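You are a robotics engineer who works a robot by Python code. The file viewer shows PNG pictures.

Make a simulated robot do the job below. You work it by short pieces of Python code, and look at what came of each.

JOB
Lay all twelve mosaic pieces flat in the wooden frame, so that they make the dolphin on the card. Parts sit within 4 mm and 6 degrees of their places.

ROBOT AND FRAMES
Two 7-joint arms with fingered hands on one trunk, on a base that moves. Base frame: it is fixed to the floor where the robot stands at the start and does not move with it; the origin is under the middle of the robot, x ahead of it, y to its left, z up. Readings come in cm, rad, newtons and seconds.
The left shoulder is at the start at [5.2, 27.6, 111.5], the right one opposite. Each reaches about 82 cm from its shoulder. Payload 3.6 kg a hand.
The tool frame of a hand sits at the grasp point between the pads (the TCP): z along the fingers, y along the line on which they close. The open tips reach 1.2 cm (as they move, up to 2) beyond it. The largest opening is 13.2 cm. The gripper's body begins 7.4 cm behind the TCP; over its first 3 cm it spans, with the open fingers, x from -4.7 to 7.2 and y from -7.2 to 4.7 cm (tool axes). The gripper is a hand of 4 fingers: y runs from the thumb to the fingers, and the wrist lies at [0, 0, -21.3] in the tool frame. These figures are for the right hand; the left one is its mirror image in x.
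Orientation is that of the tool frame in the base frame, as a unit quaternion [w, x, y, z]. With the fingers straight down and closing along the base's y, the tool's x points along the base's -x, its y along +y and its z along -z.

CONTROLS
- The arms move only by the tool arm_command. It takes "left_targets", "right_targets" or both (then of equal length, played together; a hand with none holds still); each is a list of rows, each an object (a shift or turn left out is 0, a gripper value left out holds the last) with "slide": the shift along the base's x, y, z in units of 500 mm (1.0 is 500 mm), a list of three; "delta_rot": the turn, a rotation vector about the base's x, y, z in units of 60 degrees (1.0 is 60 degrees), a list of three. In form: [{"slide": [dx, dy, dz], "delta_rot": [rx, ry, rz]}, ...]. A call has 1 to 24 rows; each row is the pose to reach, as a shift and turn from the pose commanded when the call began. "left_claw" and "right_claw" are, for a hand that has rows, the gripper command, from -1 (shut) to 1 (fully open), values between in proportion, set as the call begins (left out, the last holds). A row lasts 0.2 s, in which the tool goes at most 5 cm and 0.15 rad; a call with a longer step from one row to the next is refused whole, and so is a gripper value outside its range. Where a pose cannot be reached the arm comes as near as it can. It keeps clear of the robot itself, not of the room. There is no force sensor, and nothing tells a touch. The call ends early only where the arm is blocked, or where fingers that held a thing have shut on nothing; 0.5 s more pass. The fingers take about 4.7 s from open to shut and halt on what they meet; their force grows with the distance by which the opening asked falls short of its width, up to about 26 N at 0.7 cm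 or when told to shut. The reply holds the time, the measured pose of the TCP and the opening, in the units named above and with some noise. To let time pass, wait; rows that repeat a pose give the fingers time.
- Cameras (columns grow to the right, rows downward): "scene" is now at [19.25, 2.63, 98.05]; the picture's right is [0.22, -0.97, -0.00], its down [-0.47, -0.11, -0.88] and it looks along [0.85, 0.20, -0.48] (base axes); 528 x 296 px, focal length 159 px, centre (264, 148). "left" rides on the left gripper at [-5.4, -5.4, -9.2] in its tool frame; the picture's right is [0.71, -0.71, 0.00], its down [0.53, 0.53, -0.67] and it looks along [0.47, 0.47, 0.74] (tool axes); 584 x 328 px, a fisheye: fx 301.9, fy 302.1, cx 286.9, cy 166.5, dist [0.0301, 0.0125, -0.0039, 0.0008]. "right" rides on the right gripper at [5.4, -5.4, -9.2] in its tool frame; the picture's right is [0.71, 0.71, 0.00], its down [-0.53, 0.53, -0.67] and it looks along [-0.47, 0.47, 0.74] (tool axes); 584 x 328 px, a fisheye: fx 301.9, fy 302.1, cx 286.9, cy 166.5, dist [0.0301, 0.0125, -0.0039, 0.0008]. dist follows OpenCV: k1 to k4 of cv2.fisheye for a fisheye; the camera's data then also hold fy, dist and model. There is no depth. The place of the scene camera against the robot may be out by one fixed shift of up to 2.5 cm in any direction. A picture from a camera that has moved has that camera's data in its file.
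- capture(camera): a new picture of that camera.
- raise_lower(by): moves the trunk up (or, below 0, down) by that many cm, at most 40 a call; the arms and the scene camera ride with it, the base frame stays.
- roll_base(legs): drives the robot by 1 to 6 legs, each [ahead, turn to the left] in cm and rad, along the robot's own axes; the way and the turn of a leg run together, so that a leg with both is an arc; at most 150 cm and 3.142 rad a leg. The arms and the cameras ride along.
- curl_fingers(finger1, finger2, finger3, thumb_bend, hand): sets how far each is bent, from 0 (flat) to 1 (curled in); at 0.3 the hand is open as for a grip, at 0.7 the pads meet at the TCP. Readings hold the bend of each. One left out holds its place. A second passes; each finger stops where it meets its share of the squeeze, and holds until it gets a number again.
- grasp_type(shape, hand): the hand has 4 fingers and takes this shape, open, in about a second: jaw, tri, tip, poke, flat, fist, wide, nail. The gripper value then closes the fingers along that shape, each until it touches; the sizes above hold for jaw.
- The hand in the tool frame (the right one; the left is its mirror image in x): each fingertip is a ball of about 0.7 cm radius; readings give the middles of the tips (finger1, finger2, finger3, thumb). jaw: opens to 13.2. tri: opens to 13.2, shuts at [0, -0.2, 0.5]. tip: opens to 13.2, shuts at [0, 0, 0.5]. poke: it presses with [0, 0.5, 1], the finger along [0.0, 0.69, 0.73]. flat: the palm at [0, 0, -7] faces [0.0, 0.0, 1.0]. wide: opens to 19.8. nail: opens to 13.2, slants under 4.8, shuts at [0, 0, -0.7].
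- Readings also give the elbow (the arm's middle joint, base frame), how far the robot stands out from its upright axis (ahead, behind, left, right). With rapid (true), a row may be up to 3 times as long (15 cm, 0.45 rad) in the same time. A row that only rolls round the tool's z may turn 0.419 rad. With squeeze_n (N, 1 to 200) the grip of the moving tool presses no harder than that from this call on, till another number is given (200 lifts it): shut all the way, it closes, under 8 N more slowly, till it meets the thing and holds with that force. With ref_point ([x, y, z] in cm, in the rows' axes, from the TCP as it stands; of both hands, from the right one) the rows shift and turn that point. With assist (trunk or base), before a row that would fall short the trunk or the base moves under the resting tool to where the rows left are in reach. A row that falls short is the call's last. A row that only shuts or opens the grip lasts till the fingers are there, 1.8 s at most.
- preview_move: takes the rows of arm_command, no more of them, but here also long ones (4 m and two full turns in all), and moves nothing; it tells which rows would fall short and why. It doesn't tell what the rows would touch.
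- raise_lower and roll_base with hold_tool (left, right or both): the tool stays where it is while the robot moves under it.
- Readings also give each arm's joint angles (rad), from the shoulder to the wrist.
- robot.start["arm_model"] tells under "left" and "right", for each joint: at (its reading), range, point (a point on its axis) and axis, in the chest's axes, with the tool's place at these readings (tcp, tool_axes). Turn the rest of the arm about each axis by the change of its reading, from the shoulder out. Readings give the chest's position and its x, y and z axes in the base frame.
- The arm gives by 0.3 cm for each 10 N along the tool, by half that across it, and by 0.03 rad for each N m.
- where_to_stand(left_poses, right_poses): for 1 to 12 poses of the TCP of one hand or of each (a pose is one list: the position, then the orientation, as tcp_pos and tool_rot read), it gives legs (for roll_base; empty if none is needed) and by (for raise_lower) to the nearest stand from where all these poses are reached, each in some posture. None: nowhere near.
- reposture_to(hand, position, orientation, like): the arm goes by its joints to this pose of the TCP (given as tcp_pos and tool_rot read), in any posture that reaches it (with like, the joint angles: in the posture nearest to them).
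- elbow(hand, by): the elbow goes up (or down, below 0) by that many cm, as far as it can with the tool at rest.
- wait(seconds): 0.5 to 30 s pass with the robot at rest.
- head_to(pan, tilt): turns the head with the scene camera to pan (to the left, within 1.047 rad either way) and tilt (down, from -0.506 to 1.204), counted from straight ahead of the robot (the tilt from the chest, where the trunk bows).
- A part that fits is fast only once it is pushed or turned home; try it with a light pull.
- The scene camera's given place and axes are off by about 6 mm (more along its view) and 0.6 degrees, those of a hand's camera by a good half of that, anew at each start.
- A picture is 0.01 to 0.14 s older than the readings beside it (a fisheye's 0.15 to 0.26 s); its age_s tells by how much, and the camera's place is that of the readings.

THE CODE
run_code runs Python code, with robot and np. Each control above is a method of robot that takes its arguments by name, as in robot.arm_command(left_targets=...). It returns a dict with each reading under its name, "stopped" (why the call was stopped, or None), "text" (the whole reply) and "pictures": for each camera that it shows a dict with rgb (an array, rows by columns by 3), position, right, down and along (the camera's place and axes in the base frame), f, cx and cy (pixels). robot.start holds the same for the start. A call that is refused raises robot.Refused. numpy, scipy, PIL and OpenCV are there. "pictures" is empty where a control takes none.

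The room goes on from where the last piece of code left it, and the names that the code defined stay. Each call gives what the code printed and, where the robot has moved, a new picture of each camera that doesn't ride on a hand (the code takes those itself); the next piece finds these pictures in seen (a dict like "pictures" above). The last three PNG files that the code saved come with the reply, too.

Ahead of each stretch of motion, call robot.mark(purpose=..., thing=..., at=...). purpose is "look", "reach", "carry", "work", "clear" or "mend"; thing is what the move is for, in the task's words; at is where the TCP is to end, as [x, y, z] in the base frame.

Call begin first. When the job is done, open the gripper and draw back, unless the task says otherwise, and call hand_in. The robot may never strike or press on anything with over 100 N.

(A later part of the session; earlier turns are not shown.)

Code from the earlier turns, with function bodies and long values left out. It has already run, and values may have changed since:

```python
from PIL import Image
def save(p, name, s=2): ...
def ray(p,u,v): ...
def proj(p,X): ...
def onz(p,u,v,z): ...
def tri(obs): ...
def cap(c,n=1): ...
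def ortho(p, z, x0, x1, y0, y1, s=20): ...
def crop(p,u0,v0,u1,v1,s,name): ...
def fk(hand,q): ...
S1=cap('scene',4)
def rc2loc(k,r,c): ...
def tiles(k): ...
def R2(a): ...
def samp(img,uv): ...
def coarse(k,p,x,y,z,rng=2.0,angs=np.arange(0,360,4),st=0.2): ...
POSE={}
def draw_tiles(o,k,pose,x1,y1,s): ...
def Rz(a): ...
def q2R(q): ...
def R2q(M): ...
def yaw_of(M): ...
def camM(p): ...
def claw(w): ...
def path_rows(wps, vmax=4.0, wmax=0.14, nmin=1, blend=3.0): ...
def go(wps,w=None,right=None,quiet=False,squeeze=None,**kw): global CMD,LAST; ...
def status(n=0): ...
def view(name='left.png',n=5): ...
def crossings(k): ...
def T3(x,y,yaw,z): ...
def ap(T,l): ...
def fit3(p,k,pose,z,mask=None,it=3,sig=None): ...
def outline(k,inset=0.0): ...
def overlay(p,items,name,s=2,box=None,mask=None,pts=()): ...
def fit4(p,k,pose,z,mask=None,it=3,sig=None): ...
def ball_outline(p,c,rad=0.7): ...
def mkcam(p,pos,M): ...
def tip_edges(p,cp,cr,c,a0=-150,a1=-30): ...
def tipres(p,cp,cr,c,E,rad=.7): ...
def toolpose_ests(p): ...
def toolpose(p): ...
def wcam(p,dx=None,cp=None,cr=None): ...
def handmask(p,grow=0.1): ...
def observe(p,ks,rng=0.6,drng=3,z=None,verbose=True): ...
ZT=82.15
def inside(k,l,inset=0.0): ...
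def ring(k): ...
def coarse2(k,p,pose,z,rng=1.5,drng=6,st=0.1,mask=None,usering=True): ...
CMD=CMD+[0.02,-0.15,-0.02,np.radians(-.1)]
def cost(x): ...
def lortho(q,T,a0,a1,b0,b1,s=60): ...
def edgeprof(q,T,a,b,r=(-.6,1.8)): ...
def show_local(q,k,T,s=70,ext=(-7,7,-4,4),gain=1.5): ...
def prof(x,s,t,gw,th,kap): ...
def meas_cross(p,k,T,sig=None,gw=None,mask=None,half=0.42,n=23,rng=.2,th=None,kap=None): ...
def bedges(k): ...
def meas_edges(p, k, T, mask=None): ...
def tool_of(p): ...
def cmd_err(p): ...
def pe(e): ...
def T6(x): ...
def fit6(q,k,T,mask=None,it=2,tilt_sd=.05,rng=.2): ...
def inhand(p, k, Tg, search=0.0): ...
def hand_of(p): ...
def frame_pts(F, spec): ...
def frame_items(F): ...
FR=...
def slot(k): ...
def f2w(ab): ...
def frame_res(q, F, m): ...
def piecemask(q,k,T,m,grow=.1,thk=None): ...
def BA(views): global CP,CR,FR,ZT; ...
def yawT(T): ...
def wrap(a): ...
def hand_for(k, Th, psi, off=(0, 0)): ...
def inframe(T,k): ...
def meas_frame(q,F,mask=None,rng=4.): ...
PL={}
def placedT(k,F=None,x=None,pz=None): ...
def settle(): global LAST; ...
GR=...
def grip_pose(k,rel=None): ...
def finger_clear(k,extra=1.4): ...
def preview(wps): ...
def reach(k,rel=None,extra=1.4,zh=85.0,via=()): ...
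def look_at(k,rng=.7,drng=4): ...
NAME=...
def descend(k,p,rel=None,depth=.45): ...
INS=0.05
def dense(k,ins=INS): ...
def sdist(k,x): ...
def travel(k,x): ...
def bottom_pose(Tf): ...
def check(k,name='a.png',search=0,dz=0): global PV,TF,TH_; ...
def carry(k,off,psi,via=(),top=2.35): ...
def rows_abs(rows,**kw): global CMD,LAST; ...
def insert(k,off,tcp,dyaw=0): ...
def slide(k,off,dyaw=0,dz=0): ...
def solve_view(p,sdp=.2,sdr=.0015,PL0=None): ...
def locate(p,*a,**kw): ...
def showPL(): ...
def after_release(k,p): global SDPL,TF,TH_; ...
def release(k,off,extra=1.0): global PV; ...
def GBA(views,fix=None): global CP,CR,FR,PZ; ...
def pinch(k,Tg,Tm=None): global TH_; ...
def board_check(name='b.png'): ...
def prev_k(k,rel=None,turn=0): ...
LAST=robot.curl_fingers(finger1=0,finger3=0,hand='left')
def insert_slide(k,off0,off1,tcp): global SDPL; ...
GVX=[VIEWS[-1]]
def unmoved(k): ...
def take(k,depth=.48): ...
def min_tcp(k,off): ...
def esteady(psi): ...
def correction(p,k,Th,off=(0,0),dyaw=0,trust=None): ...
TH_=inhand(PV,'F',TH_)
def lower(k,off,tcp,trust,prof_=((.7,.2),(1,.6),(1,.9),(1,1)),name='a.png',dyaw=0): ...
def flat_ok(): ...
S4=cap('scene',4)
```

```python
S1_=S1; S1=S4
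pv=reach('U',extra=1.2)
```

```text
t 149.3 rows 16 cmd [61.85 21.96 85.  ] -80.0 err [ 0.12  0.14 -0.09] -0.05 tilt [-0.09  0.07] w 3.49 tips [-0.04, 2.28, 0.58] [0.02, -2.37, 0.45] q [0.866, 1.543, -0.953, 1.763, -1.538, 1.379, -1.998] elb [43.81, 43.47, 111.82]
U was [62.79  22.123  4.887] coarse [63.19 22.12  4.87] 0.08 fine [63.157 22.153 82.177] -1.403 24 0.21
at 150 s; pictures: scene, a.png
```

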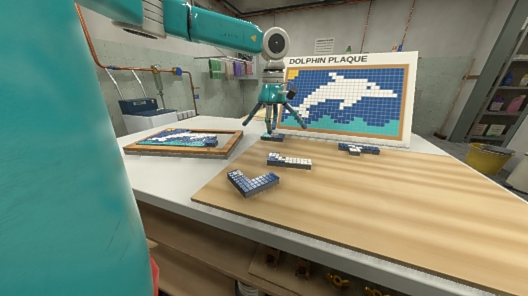

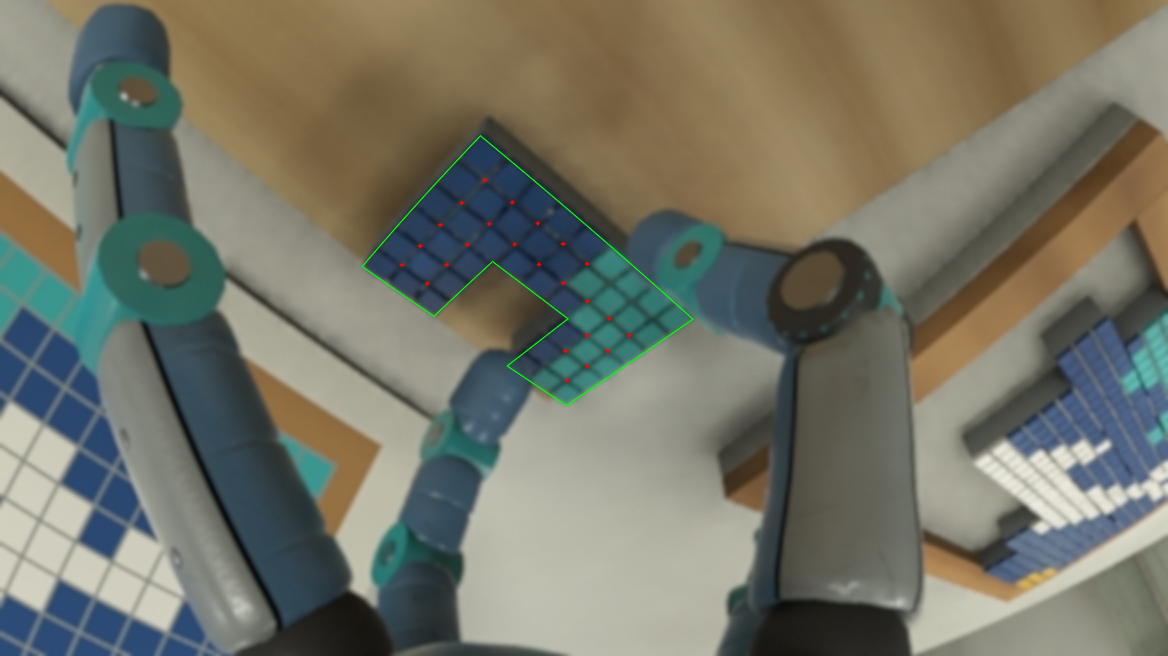

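```python
def descend(k,p,rel=None,depth=.45):
    g,pl=grip_pose(k,rel); H=hand_of(p); de=.7*(cmd_err(p)[:3]-[-.09,.1,.18])
    go([CMD+[g[0]-H[0,3]+de[0],g[1]-H[1,3]+de[1],p['T'][2,3]+depth-H[2,3]+de[2],wrap(g[2]-yawT(H))]],nmin=5)
    return np.linalg.inv(T3(*g,depth))@T3(*POSE[k],0)
take('U',.42)
ECMD=np.array([-.16,.06,.18,0,0,-.002])
carry('U',(-.09,-.2),np.radians(20),top=2.2); showPL(); min_tcp('U',(0,0))
```

```text
t 151.3 rows 5 cmd [62.24 21.88 82.47] -80.3 err [0.07 0.06 0.1 ] 0.4 tilt [-0.09  0.07] w 3.49 tips [-0.04, 2.28, 0.58] [0.02, -2.37, 0.45] q [0.84, 1.504, -0.97, 1.735, -1.573, 1.342, -2.0] elb [43.85, 43.52, 110.68]
in hand U [-0.085  0.938 -0.462] yaw -0.51 tilt [ 0.05 -0.23] 28 0.26
t 153.3 rows 2 cmd [62.21 21.96 82.42] -80.3 err [-0.06 -0.01  0.06] 0.32 tilt [-0.09  0.07] w 2.22 tips [0.0, 1.54, 0.34] [-0.02, -1.57, 0.31] q [0.838, 1.506, -0.97, 1.738, -1.573, 1.34, -1.998] elb [43.59, 43.52, 110.48]
in hand U [-0.072  0.953 -0.452] yaw -0.48 tilt [ 0.11 -0.23] 25 0.29
expected [-0.    0.96 -0.42] w 2.22 [[-8.3, 0.0, 0.11], [0.0, 1.54, 0.34], [7.91, -0.02, 0.25], [-0.02, -1.57, 0.31]]
t 157.4 rows 16 cmd [50.53 32.05 84.58] 21.0 err [0.11 0.07 0.13] -0.24 tilt [-0.11 -0.02] w 2.22 tips [0.0, 1.54, 0.34] [-0.02, -1.57, 0.31] q [0.588, 2.068, -1.042, 2.19, -1.403, 0.942, -0.318] elb [33.41, 48.67, 122.61]
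in hand U [-0.082  0.956 -0.448] yaw -0.29 tilt [-0.18 -0.04] 25 0.24
located: rms 0.28 sd [0.015 0.009 0.015][0.07 0.08 0.06] n 77 {'N': 5, 'F': 9} dx [-0.02   0.069 -0.039][-0.02 -0.02  0.02] cmd err [0.079 0.182 0.264][-0.04 -0.   -0.26]
U off (up,left) [ 0.171 -0.171] top above rim 2.288 yaw 0.04 tilt [-0.16 -0.  ]
bottom off [ 0.175 -0.171] gap (-0.17330400339340907, 'Z') {'up': (0.0, 'Z'), 'down': (0.0, 'Z'), 'left': (0.0, 'Z'), 'right': (0.0, 'Z')} TCP over rim 2.736
laid: {'I': (-0.03, 0.03, 0.1), 'T': (0.02, 0.07, -0.4), 'P': (0.08, -0.04, -0.3), 'X': (0.14, 0.04, -0.7), 'W': (0.16, 0.12, -0.7), 'N': (0.09, 0.16, -1.2), 'F': (0.05, 0.17, -0.9), 'Z': (-0.04, 0.14, -1.2)}
lowest TCP over rim, by finger [0.17, 1.75, 0.54, 1.29]
at 158 s; pictures: scene, left.png, a.png
```

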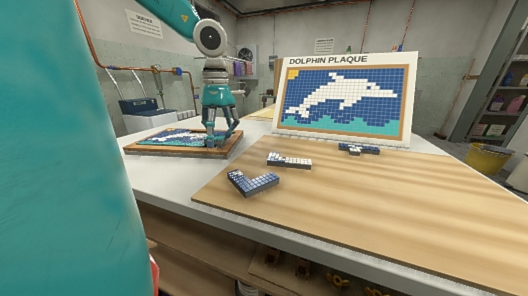

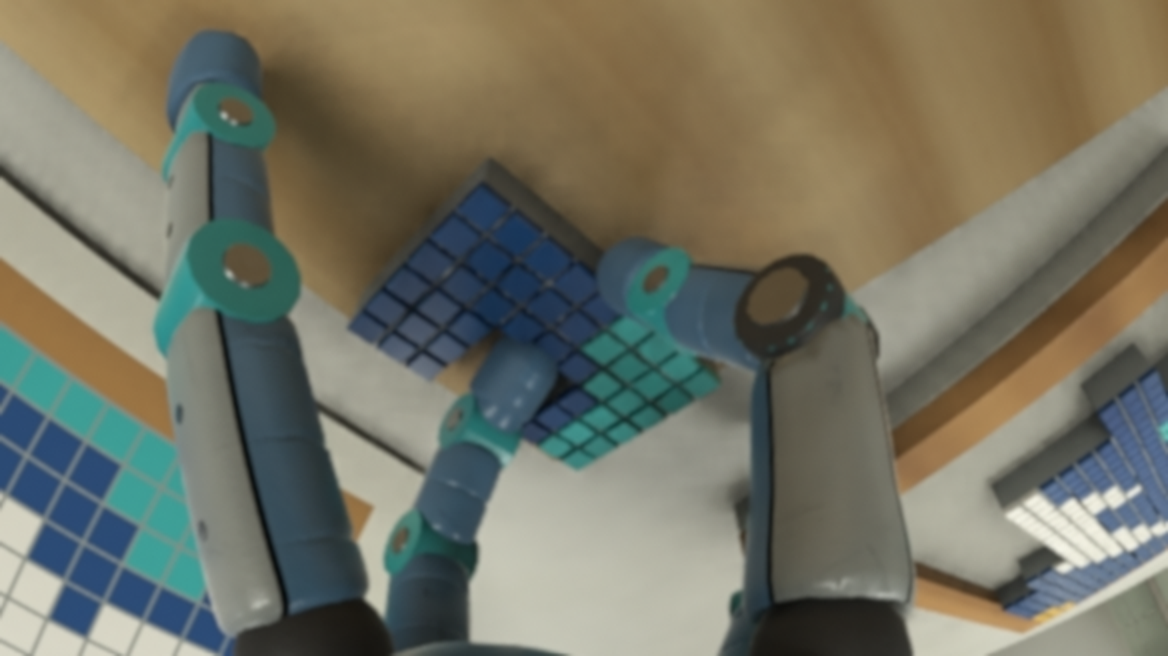

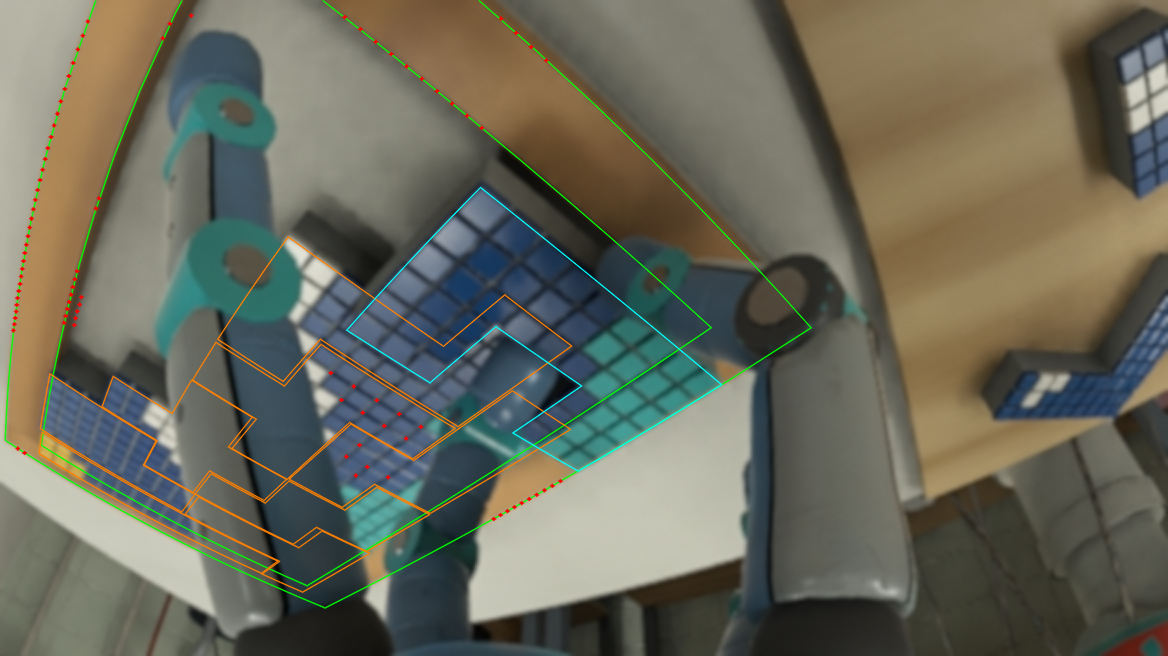

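```python
def esteady(psi): return np.array([-.13,.06,.19,0,0,-.001])
def travel_norim(k,x):
    global FR
    F=FR.copy(); FR[5:7]+=2
    try: return sdist(k,x),travel(k,x)
    finally: FR=F
print(travel_norim('U',np.array([*slot('U')+[-.085,.02],np.radians(-.5)])))
lower('U',(-.085,.02),2.4,.35,dyaw=np.radians(-.5)); showPL(); print(travel_norim('U',bottom_pose(TF)))
```

```text
((0.07011098823526121, 'Z'), {'up': (0.08, 'Z'), 'down': (0.11, 'Z'), 'left': (0.23, 'N'), 'right': (0.59, '-')})
corr [-0.183  0.163 -0.288 -0.011]
t 159.2 rows 4 cmd [50.35 32.21 84.29] 20.4 err [-0.12 -0.02  0.36] -0.33 tilt [-0.02  0.11] w 2.22 tips [0.0, 1.54, 0.34] [-0.02, -1.57, 0.31] q [0.583, 2.073, -1.047, 2.203, -1.412, 0.93, -0.319] elb [33.29, 48.73, 122.71]
in hand U [-0.082  0.96  -0.452] yaw -0.31 tilt [-0.22 -0.01] 25 0.24
located: rms 0.62 sd [0.016 0.01  0.014][0.07 0.1  0.06] n 95 {'N': 4, 'F': 9} dx [-0.02   0.07  -0.062][ 0.   -0.07  0.05] cmd err [-0.117  0.085  0.318][-0.02 -0.   -0.24]
U off (up,left) [-0.151  0.027] top above rim 2.051 yaw -0.57 tilt [-0.21  0.01]
bottom off [-0.146  0.027] gap (np.float64(-0.06676538140503308), 'rim') {'up': (0.0, 'rim'), 'down': (0.0, 'rim'), 'left': (0.0, 'rim'), 'right': (0.0, 'rim')} TCP over rim 2.503
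laid: {'I': (-0.03, 0.03, 0.1), 'T': (0.02, 0.07, -0.4), 'P': (0.08, -0.04, -0.3), 'X': (0.14, 0.04, -0.7), 'W': (0.16, 0.12, -0.7), 'N': (0.09, 0.15, -1.2), 'F': (0.05, 0.18, -0.9), 'Z': (-0.04, 0.14, -1.3)}
((0.054413408137195744, 'Z'), {'up': (0.13, 'Z'), 'down': (0.06, 'Z'), 'left': (0.22, 'N'), 'right': (0.59, '-')})
at 160 s; pictures: scene, a.png
```

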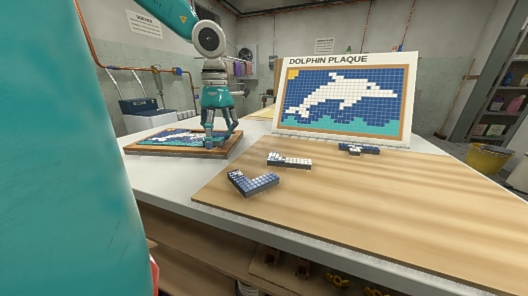

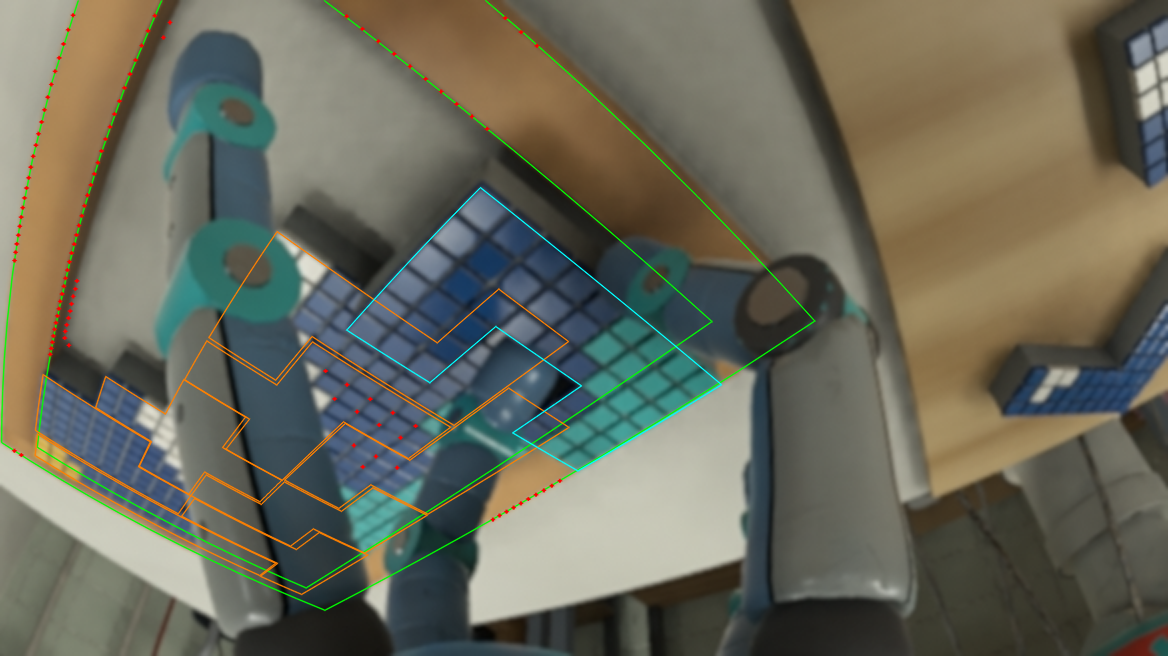

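```python
lower('U',(-.10,.03),1.92,.55,dyaw=np.radians(-.5)); showPL(); print(travel_norim('U',bottom_pose(TF)),LAST['left_fingertips'])
```

```text
corr [ 0.049  0.03  -0.525  0.   ]
t 161.0 rows 4 cmd [50.4  32.24 83.76] 20.4 err [0.   0.04 0.23] -0.35 tilt [-0.13  0.09] w 2.22 tips [-0.02, 1.57, 0.43] [-0.02, -1.57, 0.31] q [0.572, 2.056, -1.052, 2.196, -1.431, 0.922, -0.311] elb [33.76, 48.89, 122.4]
in hand U [-0.086  0.964 -0.457] yaw -0.25 tilt [-0.11  0.05] 25 0.23
located: rms 0.64 sd [0.015 0.008 0.013][0.08 0.09 0.06] n 111 {'N': 3, 'F': 6, 'Z': 5} dx [-0.054  0.08  -0.037][-0.04 -0.07  0.07] cmd err [-0.073  0.117  0.171][-0.    0.01 -0.24]
U off (up,left) [-0.046  0.057] top above rim 1.374 yaw -0.47 tilt [-0.1   0.04]
bottom off [-0.044  0.056] gap (0.031014478564296823, 'Z') {'up': (0.04, 'Z'), 'down': (0.04, 'rim'), 'left': (0.2, 'N'), 'right': (0.14, 'rim')} TCP over rim 1.83
laid: {'I': (-0.03, 0.03, 0.1), 'T': (0.02, 0.07, -0.4), 'P': (0.08, -0.04, -0.3), 'X': (0.14, 0.04, -0.7), 'W': (0.16, 0.12, -0.7), 'N': (0.09, 0.16, -1.2), 'F': (0.06, 0.18, -0.9), 'Z': (-0.03, 0.15, -1.3)}
((0.031014478564296823, 'Z'), {'up': (0.04, 'Z'), 'down': (0.15, 'Z'), 'left': (0.2, 'N'), 'right': (0.59, '-')}) [[-8.3, 0.0, 0.11], [-0.02, 1.57, 0.43], [7.51, 0.06, 0.48], [-0.02, -1.57, 0.31]]
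at 162 s; pictures: scene, a.png
```

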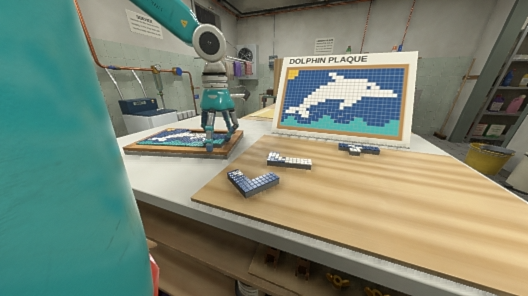

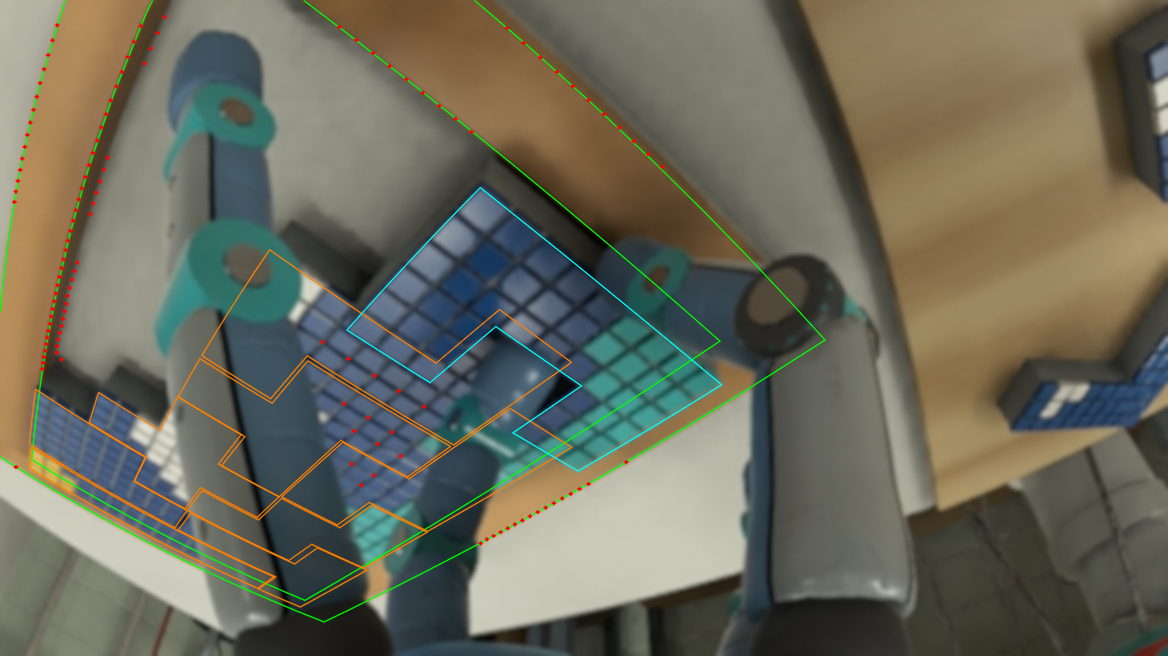

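```python
c=correction(PV,'U',TH_,(0.005,.07),np.radians(-.3)); rows_abs([CMD+c*.7,CMD+c])
release('U',(0,.06),extra=.9); overlay(wcam(PV),[],'b.png',2); print(flat_ok())
for rel in (90,-90):
    for turn in (0,-1): prev_k('L',rel,turn)
print(finger_clear('L'))
```

```text
t 162.1 rows 2 cmd [50.44 32.27 83.76] 20.6 err [ 0.   -0.03  0.11] 0.17 tilt [-0.11 -0.02] w 2.22 tips [-0.02, 1.57, 0.43] [-0.02, -1.57, 0.31] q [0.574, 2.051, -1.051, 2.192, -1.433, 0.927, -0.298] elb [33.88, 48.69, 122.45]
t 163.4 rows 1 cmd [50.44 32.27 83.76] 20.6 err [ 0.   -0.05  0.14] 0.17 tilt [-0.11 -0.02] w 3.11 tips [-0.02, 2.18, 0.47] [0.0, -2.28, 0.58] q [0.574, 2.051, -1.049, 2.192, -1.433, 0.929, -0.3] elb [33.88, 48.69, 122.45]
located: rms 0.4 sd [0.014 0.008 0.008][0.06 0.07 0.06] n 74 {'N': 4, 'F': 8, 'Z': 14, 'U': 28} dx [ 0.027  0.009 -0.011][-0.01 -0.01 -0.  ] cmd err [-0.006 -0.043  0.184][0.04 0.09 0.16]
in hand U [-0.089  0.977 -1.42 ] yaw -0.15 tilt [-0.02  0.15] 28 0.24
U off (up,left) [-0.003 -0.088] top above rim 0.424 yaw 0.19 tilt [0.05 0.09]
laid: {'I': (-0.03, 0.03, 0.1), 'T': (0.02, 0.07, -0.4), 'P': (0.08, -0.04, -0.3), 'X': (0.14, 0.04, -0.7), 'W': (0.16, 0.12, -0.7), 'N': (0.08, 0.17, -1.3), 'F': (0.06, 0.19, -1.0), 'Z': (-0.02, 0.14, -1.5), 'U': (0.0, -0.09, 0.2)}
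True
L 90 285 110 left hand would fall short: row 4, 5, 6, 7, 8 (row 4: joint 2, 7 at its end (1 is at the shoulder); short by 2.3 cm and 0.541 rad; another posture of the arm reaches the last pose; with assist the robot looks for a place from which the rows are in reach)

L 90 -75 110 every row is in reach

L -90 105 -70 every row is in reach

L -90 -255 -70 left hand would fall short: row 4, 5, 6, 7, 8, 9 (row 4: joint 7 at its end (1 is at the shoulder); short by 2.7 cm and 0.698 rad; another posture of the arm reaches the last pose; with assist the robot looks for a place from which the rows are in reach)

[(8.64, 'V'), (3.61, 'V')]
at 164 s; pictures: scene, a.png, b.png
```

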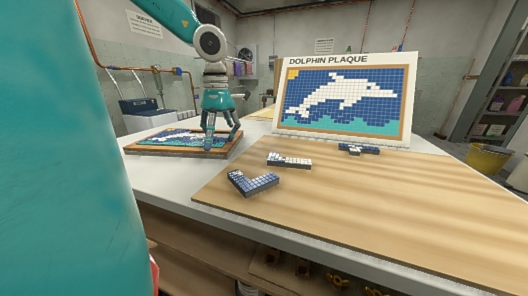

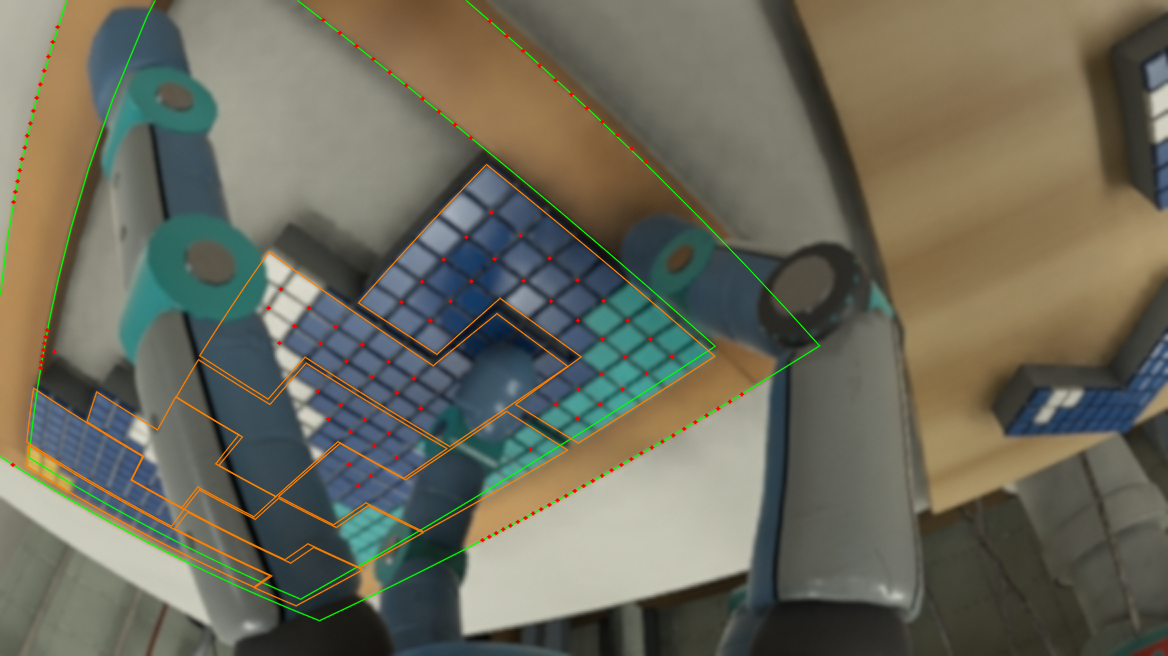

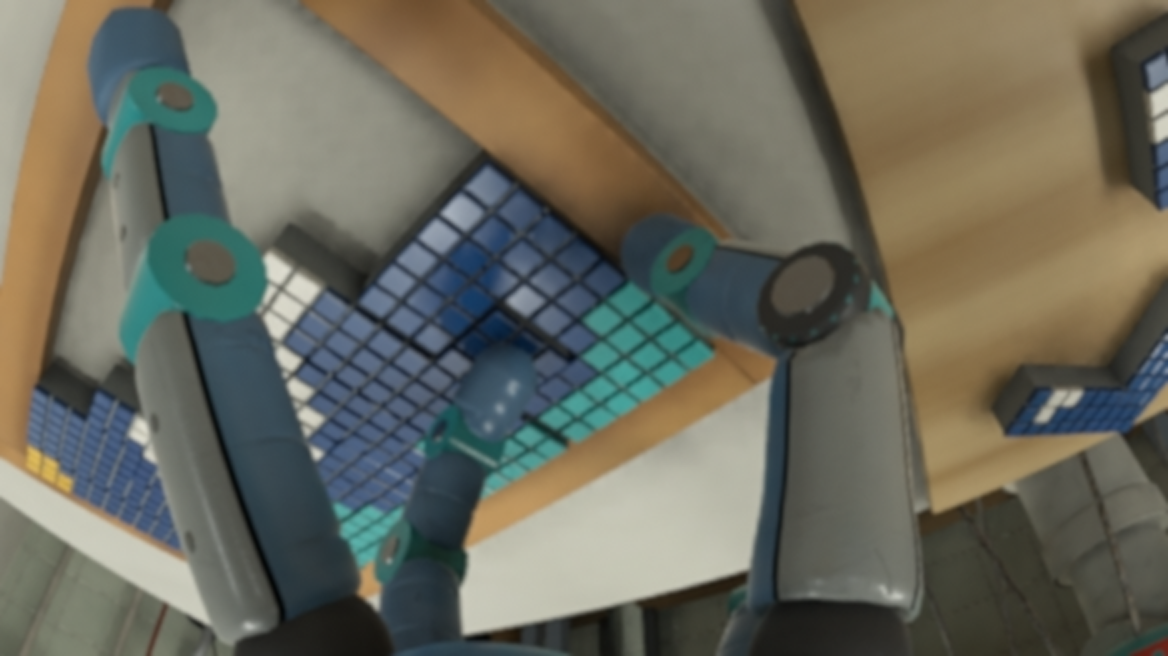

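```python
GVX.append(PV)
GR['L']=((1,6.8),1,-90); assert unmoved('L')
pv=reach('L'); assert len(pv['obs']['L'])>16 and abs(pv['T'][2,3]-ZT)<.3
take('L',.42)
ECMD=np.array([-.12,.06,.18,0,0,-.002])
carry('L',(.42,-.2),np.radians(-70),top=2.25); showPL(); min_tcp('L',(0,0))
```

```text
L same as before: 0.99
t 167.2 rows 14 cmd [48.6  13.11 85.  ] 104.6 err [0.04 0.08 0.17] 0.09 tilt [ 0. -0.] w 3.68 tips [0.04, 2.5, 0.52] [0.06, -2.48, 0.54] q [0.86, 1.426, -0.892, 2.248, -1.665, 1.482, 1.806] elb [44.87, 41.82, 109.63]
L was [49.067 13.235  3.397] coarse [49.17 13.14  3.38] 0.08 fine [49.107 13.05  82.079] -2.888 25 0.13
t 168.9 rows 5 cmd [48.71 12.82 82.32] 104.5 err [-0.03  0.15  0.1 ] 0.12 tilt [ 0. -0.] w 3.68 tips [0.04, 2.5, 0.52] [0.06, -2.48, 0.54] q [0.822, 1.382, -0.927, 2.222, -1.74, 1.452, 1.806] elb [45.41, 41.52, 107.7]
in hand L [ 0.028 -0.425 -0.405] yaw 89.89 tilt [-0.08 -0.69] 28 0.14
t 171.1 rows 2 cmd [48.65 12.84 82.33] 104.5 err [-0.08 -0.05  0.09] 0.12 tilt [ 0. -0.] w 2.12 tips [0.07, 1.62, 0.36] [0.02, -1.53, 0.49] q [0.822, 1.381, -0.927, 2.227, -1.742, 1.454, 1.812] elb [45.41, 41.52, 107.7]
in hand L [ 0.023 -0.428 -0.283] yaw 89.3 tilt [ 0.98 -0.86] 25 0.12
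expected [ 0.   -0.48 -0.42] w 2.12 [[-7.79, 0.01, 0.24], [0.07, 1.62, 0.36], [7.91, -0.09, 0.34], [0.02, -1.53, 0.49]]
t 177.5 rows 25 cmd [55.73 39.63 84.46] -68.8 err [ 0.04  0.19 -0.02] 0.15 tilt [0.06 0.09] w 2.12 tips [0.07, 1.62, 0.36] [0.02, -1.53, 0.49] q [0.614, 2.059, -1.162, 1.89, -1.232, 0.941, -2.257] elb [33.46, 49.23, 122.3]
in hand L [ 0.036 -0.436 -0.294] yaw 89.52 tilt [ 1.36 -0.35] 24 0.19
located: rms 0.45 sd [0.012 0.013 0.008][0.05 0.06 0.04] n 85 {'I': 5, 'T': 22, 'W': 26, 'N': 24, 'F': 7, 'Z': 13, 'U': 3} dx [ 0.017 -0.023  0.04 ][-0.01  0.03 -0.02] cmd err [-0.081  0.192  0.188][0.15 0.08 0.13]
L off (up,left) [ 0.474 -0.127] top above rim 2.246 yaw 0.47 tilt [-0.3  -1.53]
bottom off [ 0.481 -0.091] gap (0.2849701661277981, 'Z') {'up': (0.59, '-'), 'down': (0.46, 'F'), 'left': (0.29, 'Z'), 'right': (0.59, '-')} TCP over rim 2.541
laid: {'I': (-0.02, 0.05, -0.0), 'T': (-0.0, 0.07, -0.4), 'P': (0.08, -0.04, -0.3), 'X': (0.14, 0.04, -0.7), 'W': (0.15, 0.11, -0.8), 'N': (0.08, 0.17, -1.2), 'F': (0.06, 0.16, -1.0), 'Z': (-0.03, 0.15, -1.2), 'U': (0.01, -0.09, 0.2)}
lowest TCP over rim, by finger [1.29, 0.42, 1.8, 1.9]
at 178 s; pictures: scene, left.png, a.png
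```

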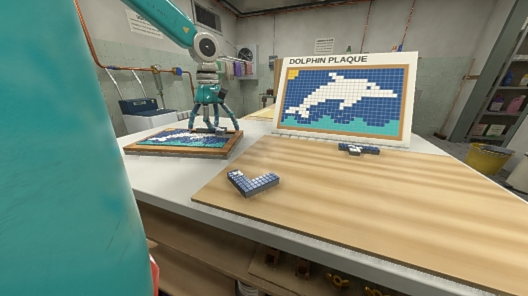

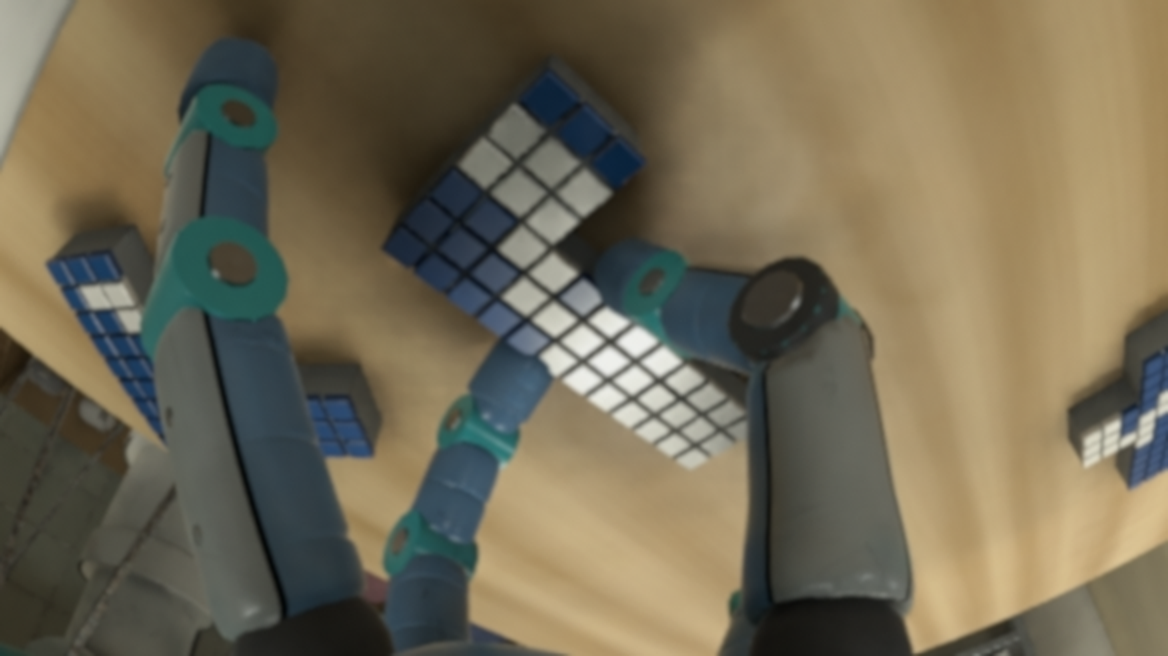

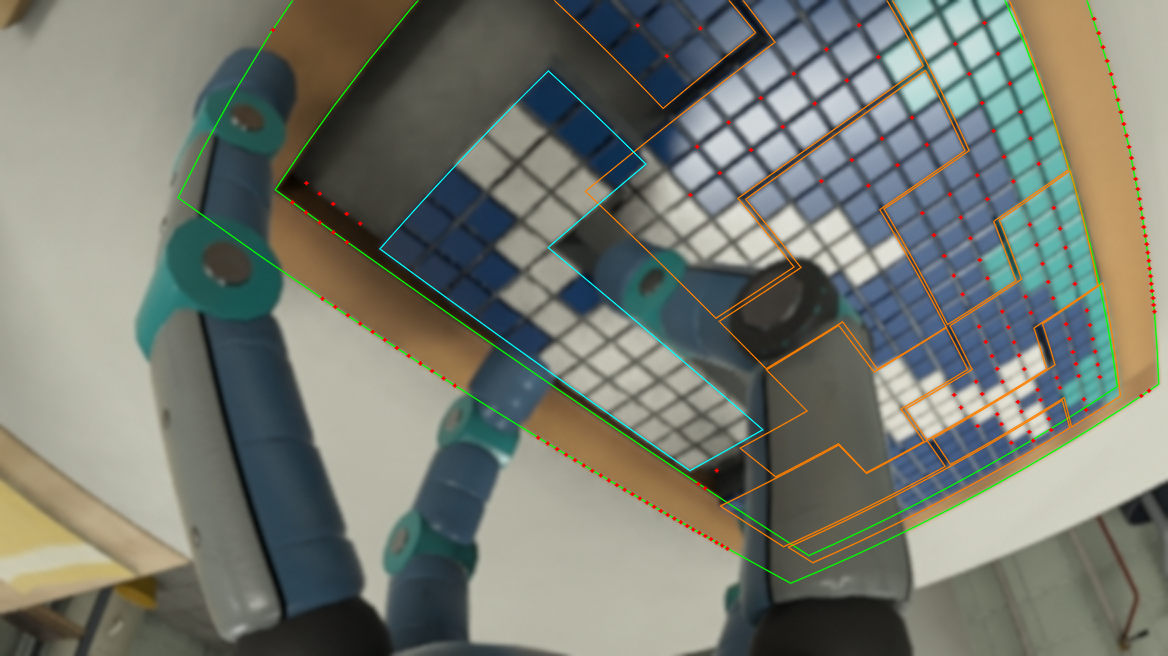

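```python
TRUST=.35
insert_slide('L',(.25,-.2),(.08,-.2),1.88); TRUST=1
```

```text
corr [-0.149 -0.096 -0.662 -0.007] [-0.308 -0.155 -0.002 -0.007]
t 179.9 rows 8 cmd [55.43 39.47 83.79] -69.2 err [-0.03  0.08  0.15] -0.01 tilt [-0.09  0.07] w 2.12 tips [0.07, 1.62, 0.36] [0.02, -1.53, 0.49] q [0.606, 2.054, -1.168, 1.904, -1.248, 0.923, -2.246] elb [33.57, 48.98, 122.44]
in hand L [ 0.032 -0.431 -0.302] yaw 89.53 tilt [ 1.38 -0.58] 25 0.21
located: rms 0.46 sd [0.014 0.018 0.008][0.06 0.06 0.05] n 106 {'I': 4, 'T': 18, 'W': 26, 'N': 24, 'F': 5, 'Z': 15, 'U': 5} dx [-0.046 -0.018 -0.043][0.05 0.01 0.  ] cmd err [-0.112  0.105  0.227][0.17 0.1  0.03]
L off (up,left) [ 0.078 -0.228] top above rim 1.616 yaw -0.04 tilt [-0.54 -1.58]
bottom off [ 0.09  -0.191] gap (0.11739575856868702, 'F') {'up': (0.59, '-'), 'down': (0.12, 'F'), 'left': (0.38, 'Z'), 'right': (0.59, '-')} TCP over rim 1.918
laid: {'I': (-0.01, 0.06, -0.0), 'T': (-0.01, 0.05, -0.0), 'P': (0.08, -0.04, -0.3), 'X': (0.14, 0.04, -0.7), 'W': (0.15, 0.11, -0.8), 'N': (0.08, 0.16, -1.2), 'F': (0.05, 0.15, -0.9), 'Z': (-0.03, 0.15, -1.1), 'U': (0.01, -0.1, 0.3)}
at 180 s; pictures: scene, a.png
```

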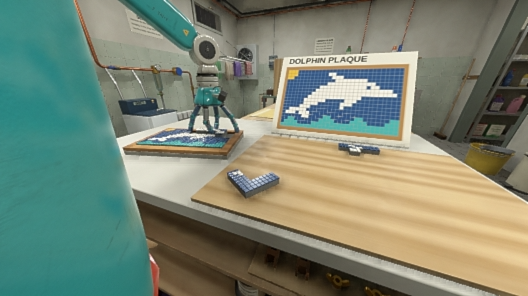

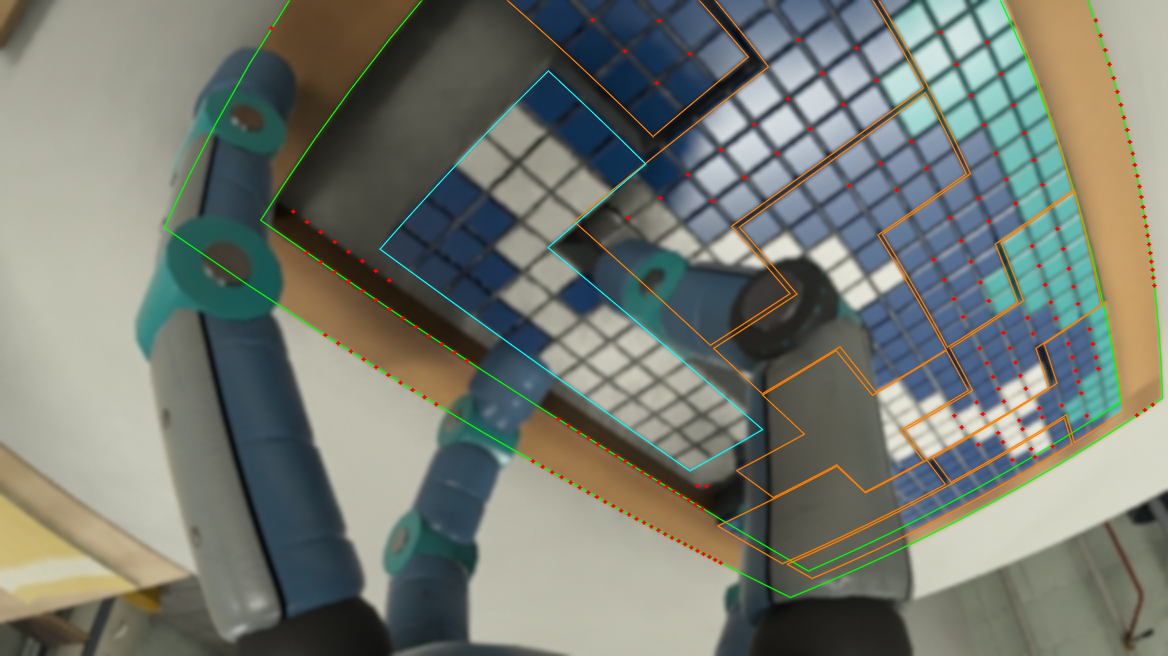

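```python
release('L',(.08,-.2)); overlay(wcam(PV),[],'b.png',2); assert flat_ok()
GR['Y']=((.5,4.22),2,-90); prev_k('Y'); assert unmoved('Y')
pv=reach('Y')
```

```text
t 181.7 rows 1 cmd [55.43 39.47 83.79] -69.2 err [-0.02  0.08  0.18] -0.01 tilt [-0.09  0.07] w 3.21 tips [-0.03, 2.37, 0.57] [0.01, -2.35, 0.44] q [0.607, 2.054, -1.168, 1.904, -1.248, 0.923, -2.246] elb [33.57, 48.98, 122.44]
located: rms 0.36 sd [0.013 0.008 0.008][0.06 0.06 0.05] n 147 {'I': 4, 'T': 19, 'W': 25, 'N': 22, 'F': 4, 'Z': 13, 'U': 5, 'L': 3} dx [-0.058 -0.018 -0.044][0.04 0.   0.  ] cmd err [-0.114  0.097  0.252][0.16 0.07 0.03]
in hand L [-0.363 -0.317 -1.555] yaw 89.54 tilt [ 0.19 -0.29] 28 0.21
L off (up,left) [0.183 0.164] top above rim 0.39 yaw -0.02 tilt [-0.28 -0.36]
laid: {'I': (-0.02, 0.05, 0.1), 'T': (-0.01, 0.04, -0.1), 'P': (0.08, -0.04, -0.3), 'X': (0.14, 0.04, -0.7), 'W': (0.14, 0.1, -0.7), 'N': (0.07, 0.16, -1.2), 'F': (0.04, 0.15, -0.8), 'Z': (-0.03, 0.14, -1.3), 'U': (0.01, -0.1, 0.2), 'L': (0.17, -0.1, -0.2)}
Y None -82 -70 every row is in reach

Y same as before: 0.98
t 185.4 rows 14 cmd [63.15 -1.2  85.  ] -81.9 err [0.19 0.06 0.35] -0.1 tilt [-0.26  0.23] w 6.04 tips [-0.05, 3.71, 0.45] [0.0, -3.72, 0.46] q [1.23, 0.899, -1.047, 1.365, -1.714, 1.595, -1.782] elb [50.96, 25.25, 106.33]
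Y was [63.923 -1.527  0.142] coarse [63.82 -1.63  0.12] 0.09 fine [63.907 -1.594 82.19 ] 0.118 28 0.13
at 186 s; pictures: scene, b.png, a.png
```

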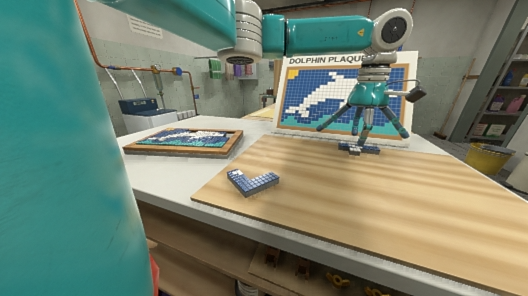

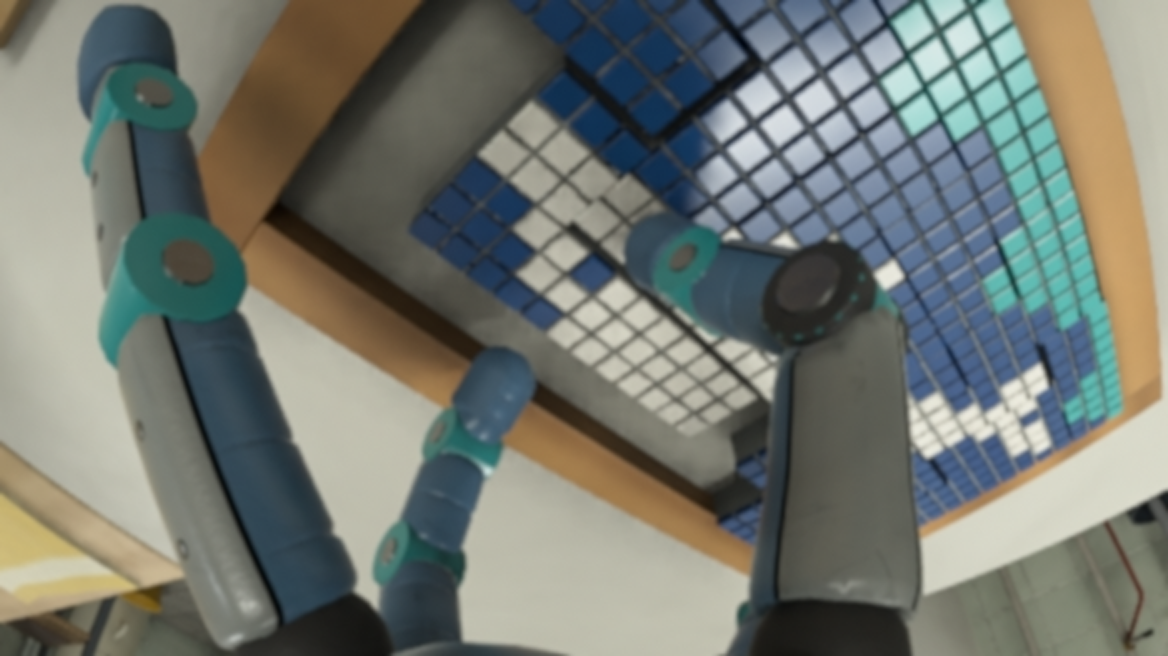

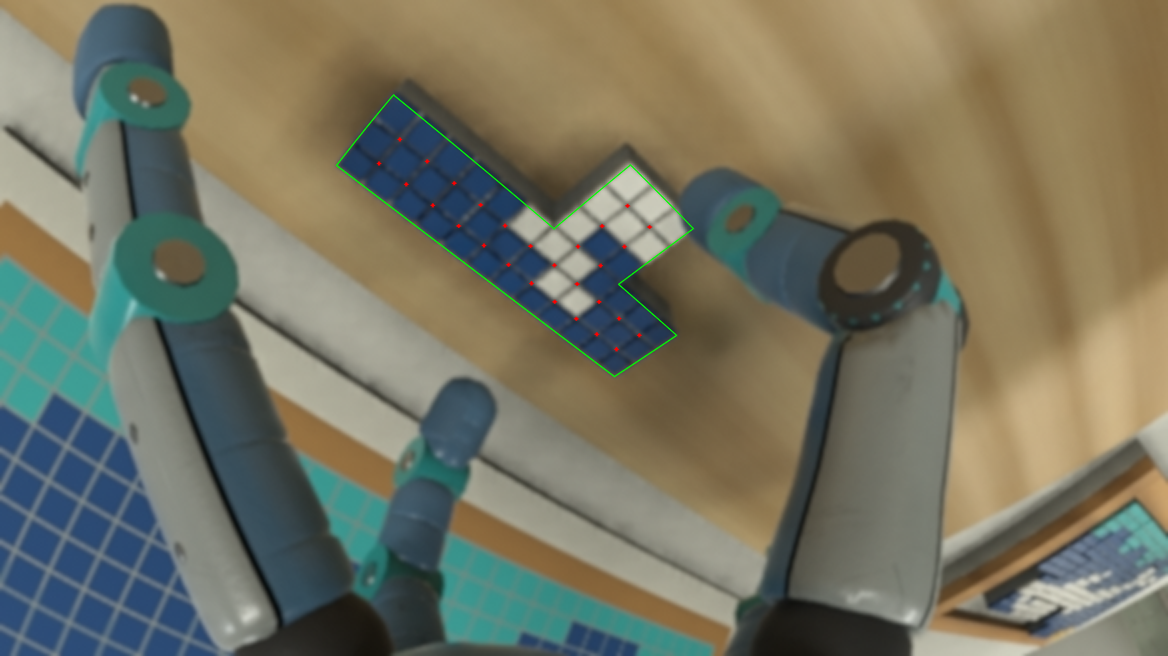

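```python
PL['L']=np.array([*slot('L')+[.18,.16],0]); SDPL=.05; locate(PV,None,None,None); SDPL=.03; showPL(); GVX.append(PV)
take('Y',.48)
def piece_pt(k,r_,c_,dr=0,dc=0,x=None):
    x=PL[k] if x is None else x; return x[:2]+R2(x[2])@(rc2loc(k,r_,c_)-[dr,dc])
YC=rc2loc('Y',1.5,4.5)+[INS,INS]     # right lower corner of Y's tab
def yoff(corner,th): return corner-R2(th)@YC-slot('Y')
LC=piece_pt('L',.5,4.5,INS,INS); print('L corner',LC,'X corner',piece_pt('X',.5,3.5,INS,-INS),'P corner',piece_pt('P',-.5,2.5,INS,-INS))
th=np.radians(-10); off=yoff(LC+[-.3,.4],th); print(off,travel_norim('Y',np.array([*slot('Y')+off,th])))
def carry(k,off,psi,via=(),top=2.35,dyaw=0):
    h=hand_for(k,TH_@T3(0,0,-dyaw,0),psi,off); z=FR[3]+top-TH_[2,3]-ECMD[2]; xy=h[:2]-ECMD[:2]; y=h[2]-ECMD[5]
    hh=hand_for(k,TH_,psi); robot.mark(purpose='carry',thing=NAME[k],at=[float(hh[0]),float(hh[1]),83.9])
    go([CMD*[1,1,0,1]+[0,0,88,0],*via,[*xy,88,y],[*xy,z,y]]); settle(); check(k)
carry('Y',off,np.radians(-80),dyaw=th,top=2.3); showPL(); min_tcp('Y',(0,0)); print(LAST['left_fingertips'])
```

```text
located: rms 0.36 sd [0.011 0.007 0.007][0.05 0.06 0.04] n 147 {'I': 4, 'T': 19, 'W': 25, 'N': 22, 'F': 4, 'Z': 13, 'U': 5, 'L': 28} dx [-0.058 -0.017 -0.044][0.03 0.   0.  ] cmd err [-0.114  0.098  0.253][0.15 0.07 0.03]
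laid: {'I': (-0.02, 0.05, 0.1), 'T': (-0.01, 0.04, -0.1), 'P': (0.08, -0.04, -0.3), 'X': (0.14, 0.04, -0.7), 'W': (0.14, 0.1, -0.7), 'N': (0.07, 0.16, -1.2), 'F': (0.04, 0.15, -0.8), 'Z': (-0.03, 0.14, -1.4), 'U': (0.01, -0.1, 0.2), 'L': (0.16, 0.14, -0.1)}
t 187.2 rows 5 cmd [63.16 -1.37 82.42] -83.2 err [ 0.06 -0.01  0.06] 0.18 tilt [-0.26  0.23] w 6.04 tips [-0.05, 3.71, 0.45] [0.0, -3.72, 0.46] q [1.199, 0.869, -1.068, 1.34, -1.74, 1.552, -1.803] elb [50.67, 24.59, 105.47]
in hand Y [ 0.302  0.698 -0.545] yaw 89.62 tilt [-0.26 -0.21] 28 0.18
t 188.6 rows 2 cmd [63.12 -1.25 82.36] -83.2 err [-0.08  0.04  0.37] -0.15 tilt [-0.34  0.3 ] w 4.47 tips [0.0, 2.91, 0.51] [-0.04, -2.91, 0.43] q [1.196, 0.878, -1.068, 1.353, -1.738, 1.552, -1.808] elb [50.36, 24.52, 105.19]
in hand Y [ 0.547  0.728 -0.513] yaw 90.19 tilt [-0.01 -0.41] 24 0.19
expected [ 0.43  0.72 -0.48] w 4.48 [[-8.75, 0.02, -0.31], [0.0, 2.79, 0.53], [8.88, 0.05, -0.35], [-0.01, -2.73, 0.51]]
L corner [4.92460187 0.08998016] X corner [4.87922382 2.44486379] P corner [7.21582717 4.79598382]
[ 2.16095482 -0.09600627] ((np.float64(-0.8198076695066181), 'rim'), {'up': (0.0, 'rim'), 'down': (0.0, 'rim'), 'left': (0.0, 'rim'), 'right': (0.0, 'rim')})
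t 192.7 rows 16 cmd [56.37 46.83 84.74] -79.7 err [-0.21  0.12  0.31] -0.08 tilt [-0.01  0.16] w 4.48 tips [0.0, 2.79, 0.53] [-0.01, -2.73, 0.51] q [0.541, 2.112, -1.23, 1.721, -1.038, 0.897, -2.768] elb [32.68, 49.13, 123.25]
in hand Y [ 0.559  0.731 -0.496] yaw 90.09 tilt [ 0.46 -0.33] 24 0.27
located: rms 0.5 sd [0.013 0.014 0.011][0.06 0.07 0.04] n 60 {'I': 16, 'T': 21, 'X': 17, 'W': 13, 'F': 3, 'L': 12} dx [-0.046 -0.181 -0.007][0.01 0.03 0.02] cmd err [-0.334  0.108  0.35 ][ 0.3  -0.07  0.  ]
Y off (up,left) [1.972 0.017] top above rim 2.486 yaw -9.98 tilt [-0.57 -0.65]
bottom off [1.986 0.032] gap (np.float64(-2.643438923598902), 'rim') {'up': (0.0, 'rim'), 'down': (0.0, 'rim'), 'left': (0.0, 'rim'), 'right': (0.0, 'rim')} TCP over rim 2.983
laid: {'I': (-0.04, 0.02, 0.1), 'T': (-0.02, 0.06, -0.3), 'P': (0.08, -0.04, -0.3), 'X': (0.12, 0.03, -0.7), 'W': (0.12, 0.1, -0.7), 'N': (0.07, 0.16, -1.2), 'F': (0.03, 0.16, -0.9), 'Z': (-0.03, 0.14, -1.4), 'U': (0.01, -0.1, 0.2), 'L': (0.15, 0.15, -0.1)}
lowest TCP over rim, by finger [1.75, 1.51, 1.8, 1.92]
[[-7.56, 0.05, 0.34], [0.0, 2.79, 0.53], [7.43, 0.01, 0.39], [-0.01, -2.73, 0.51]]
at 193 s; pictures: scene, left.png, a.png
```

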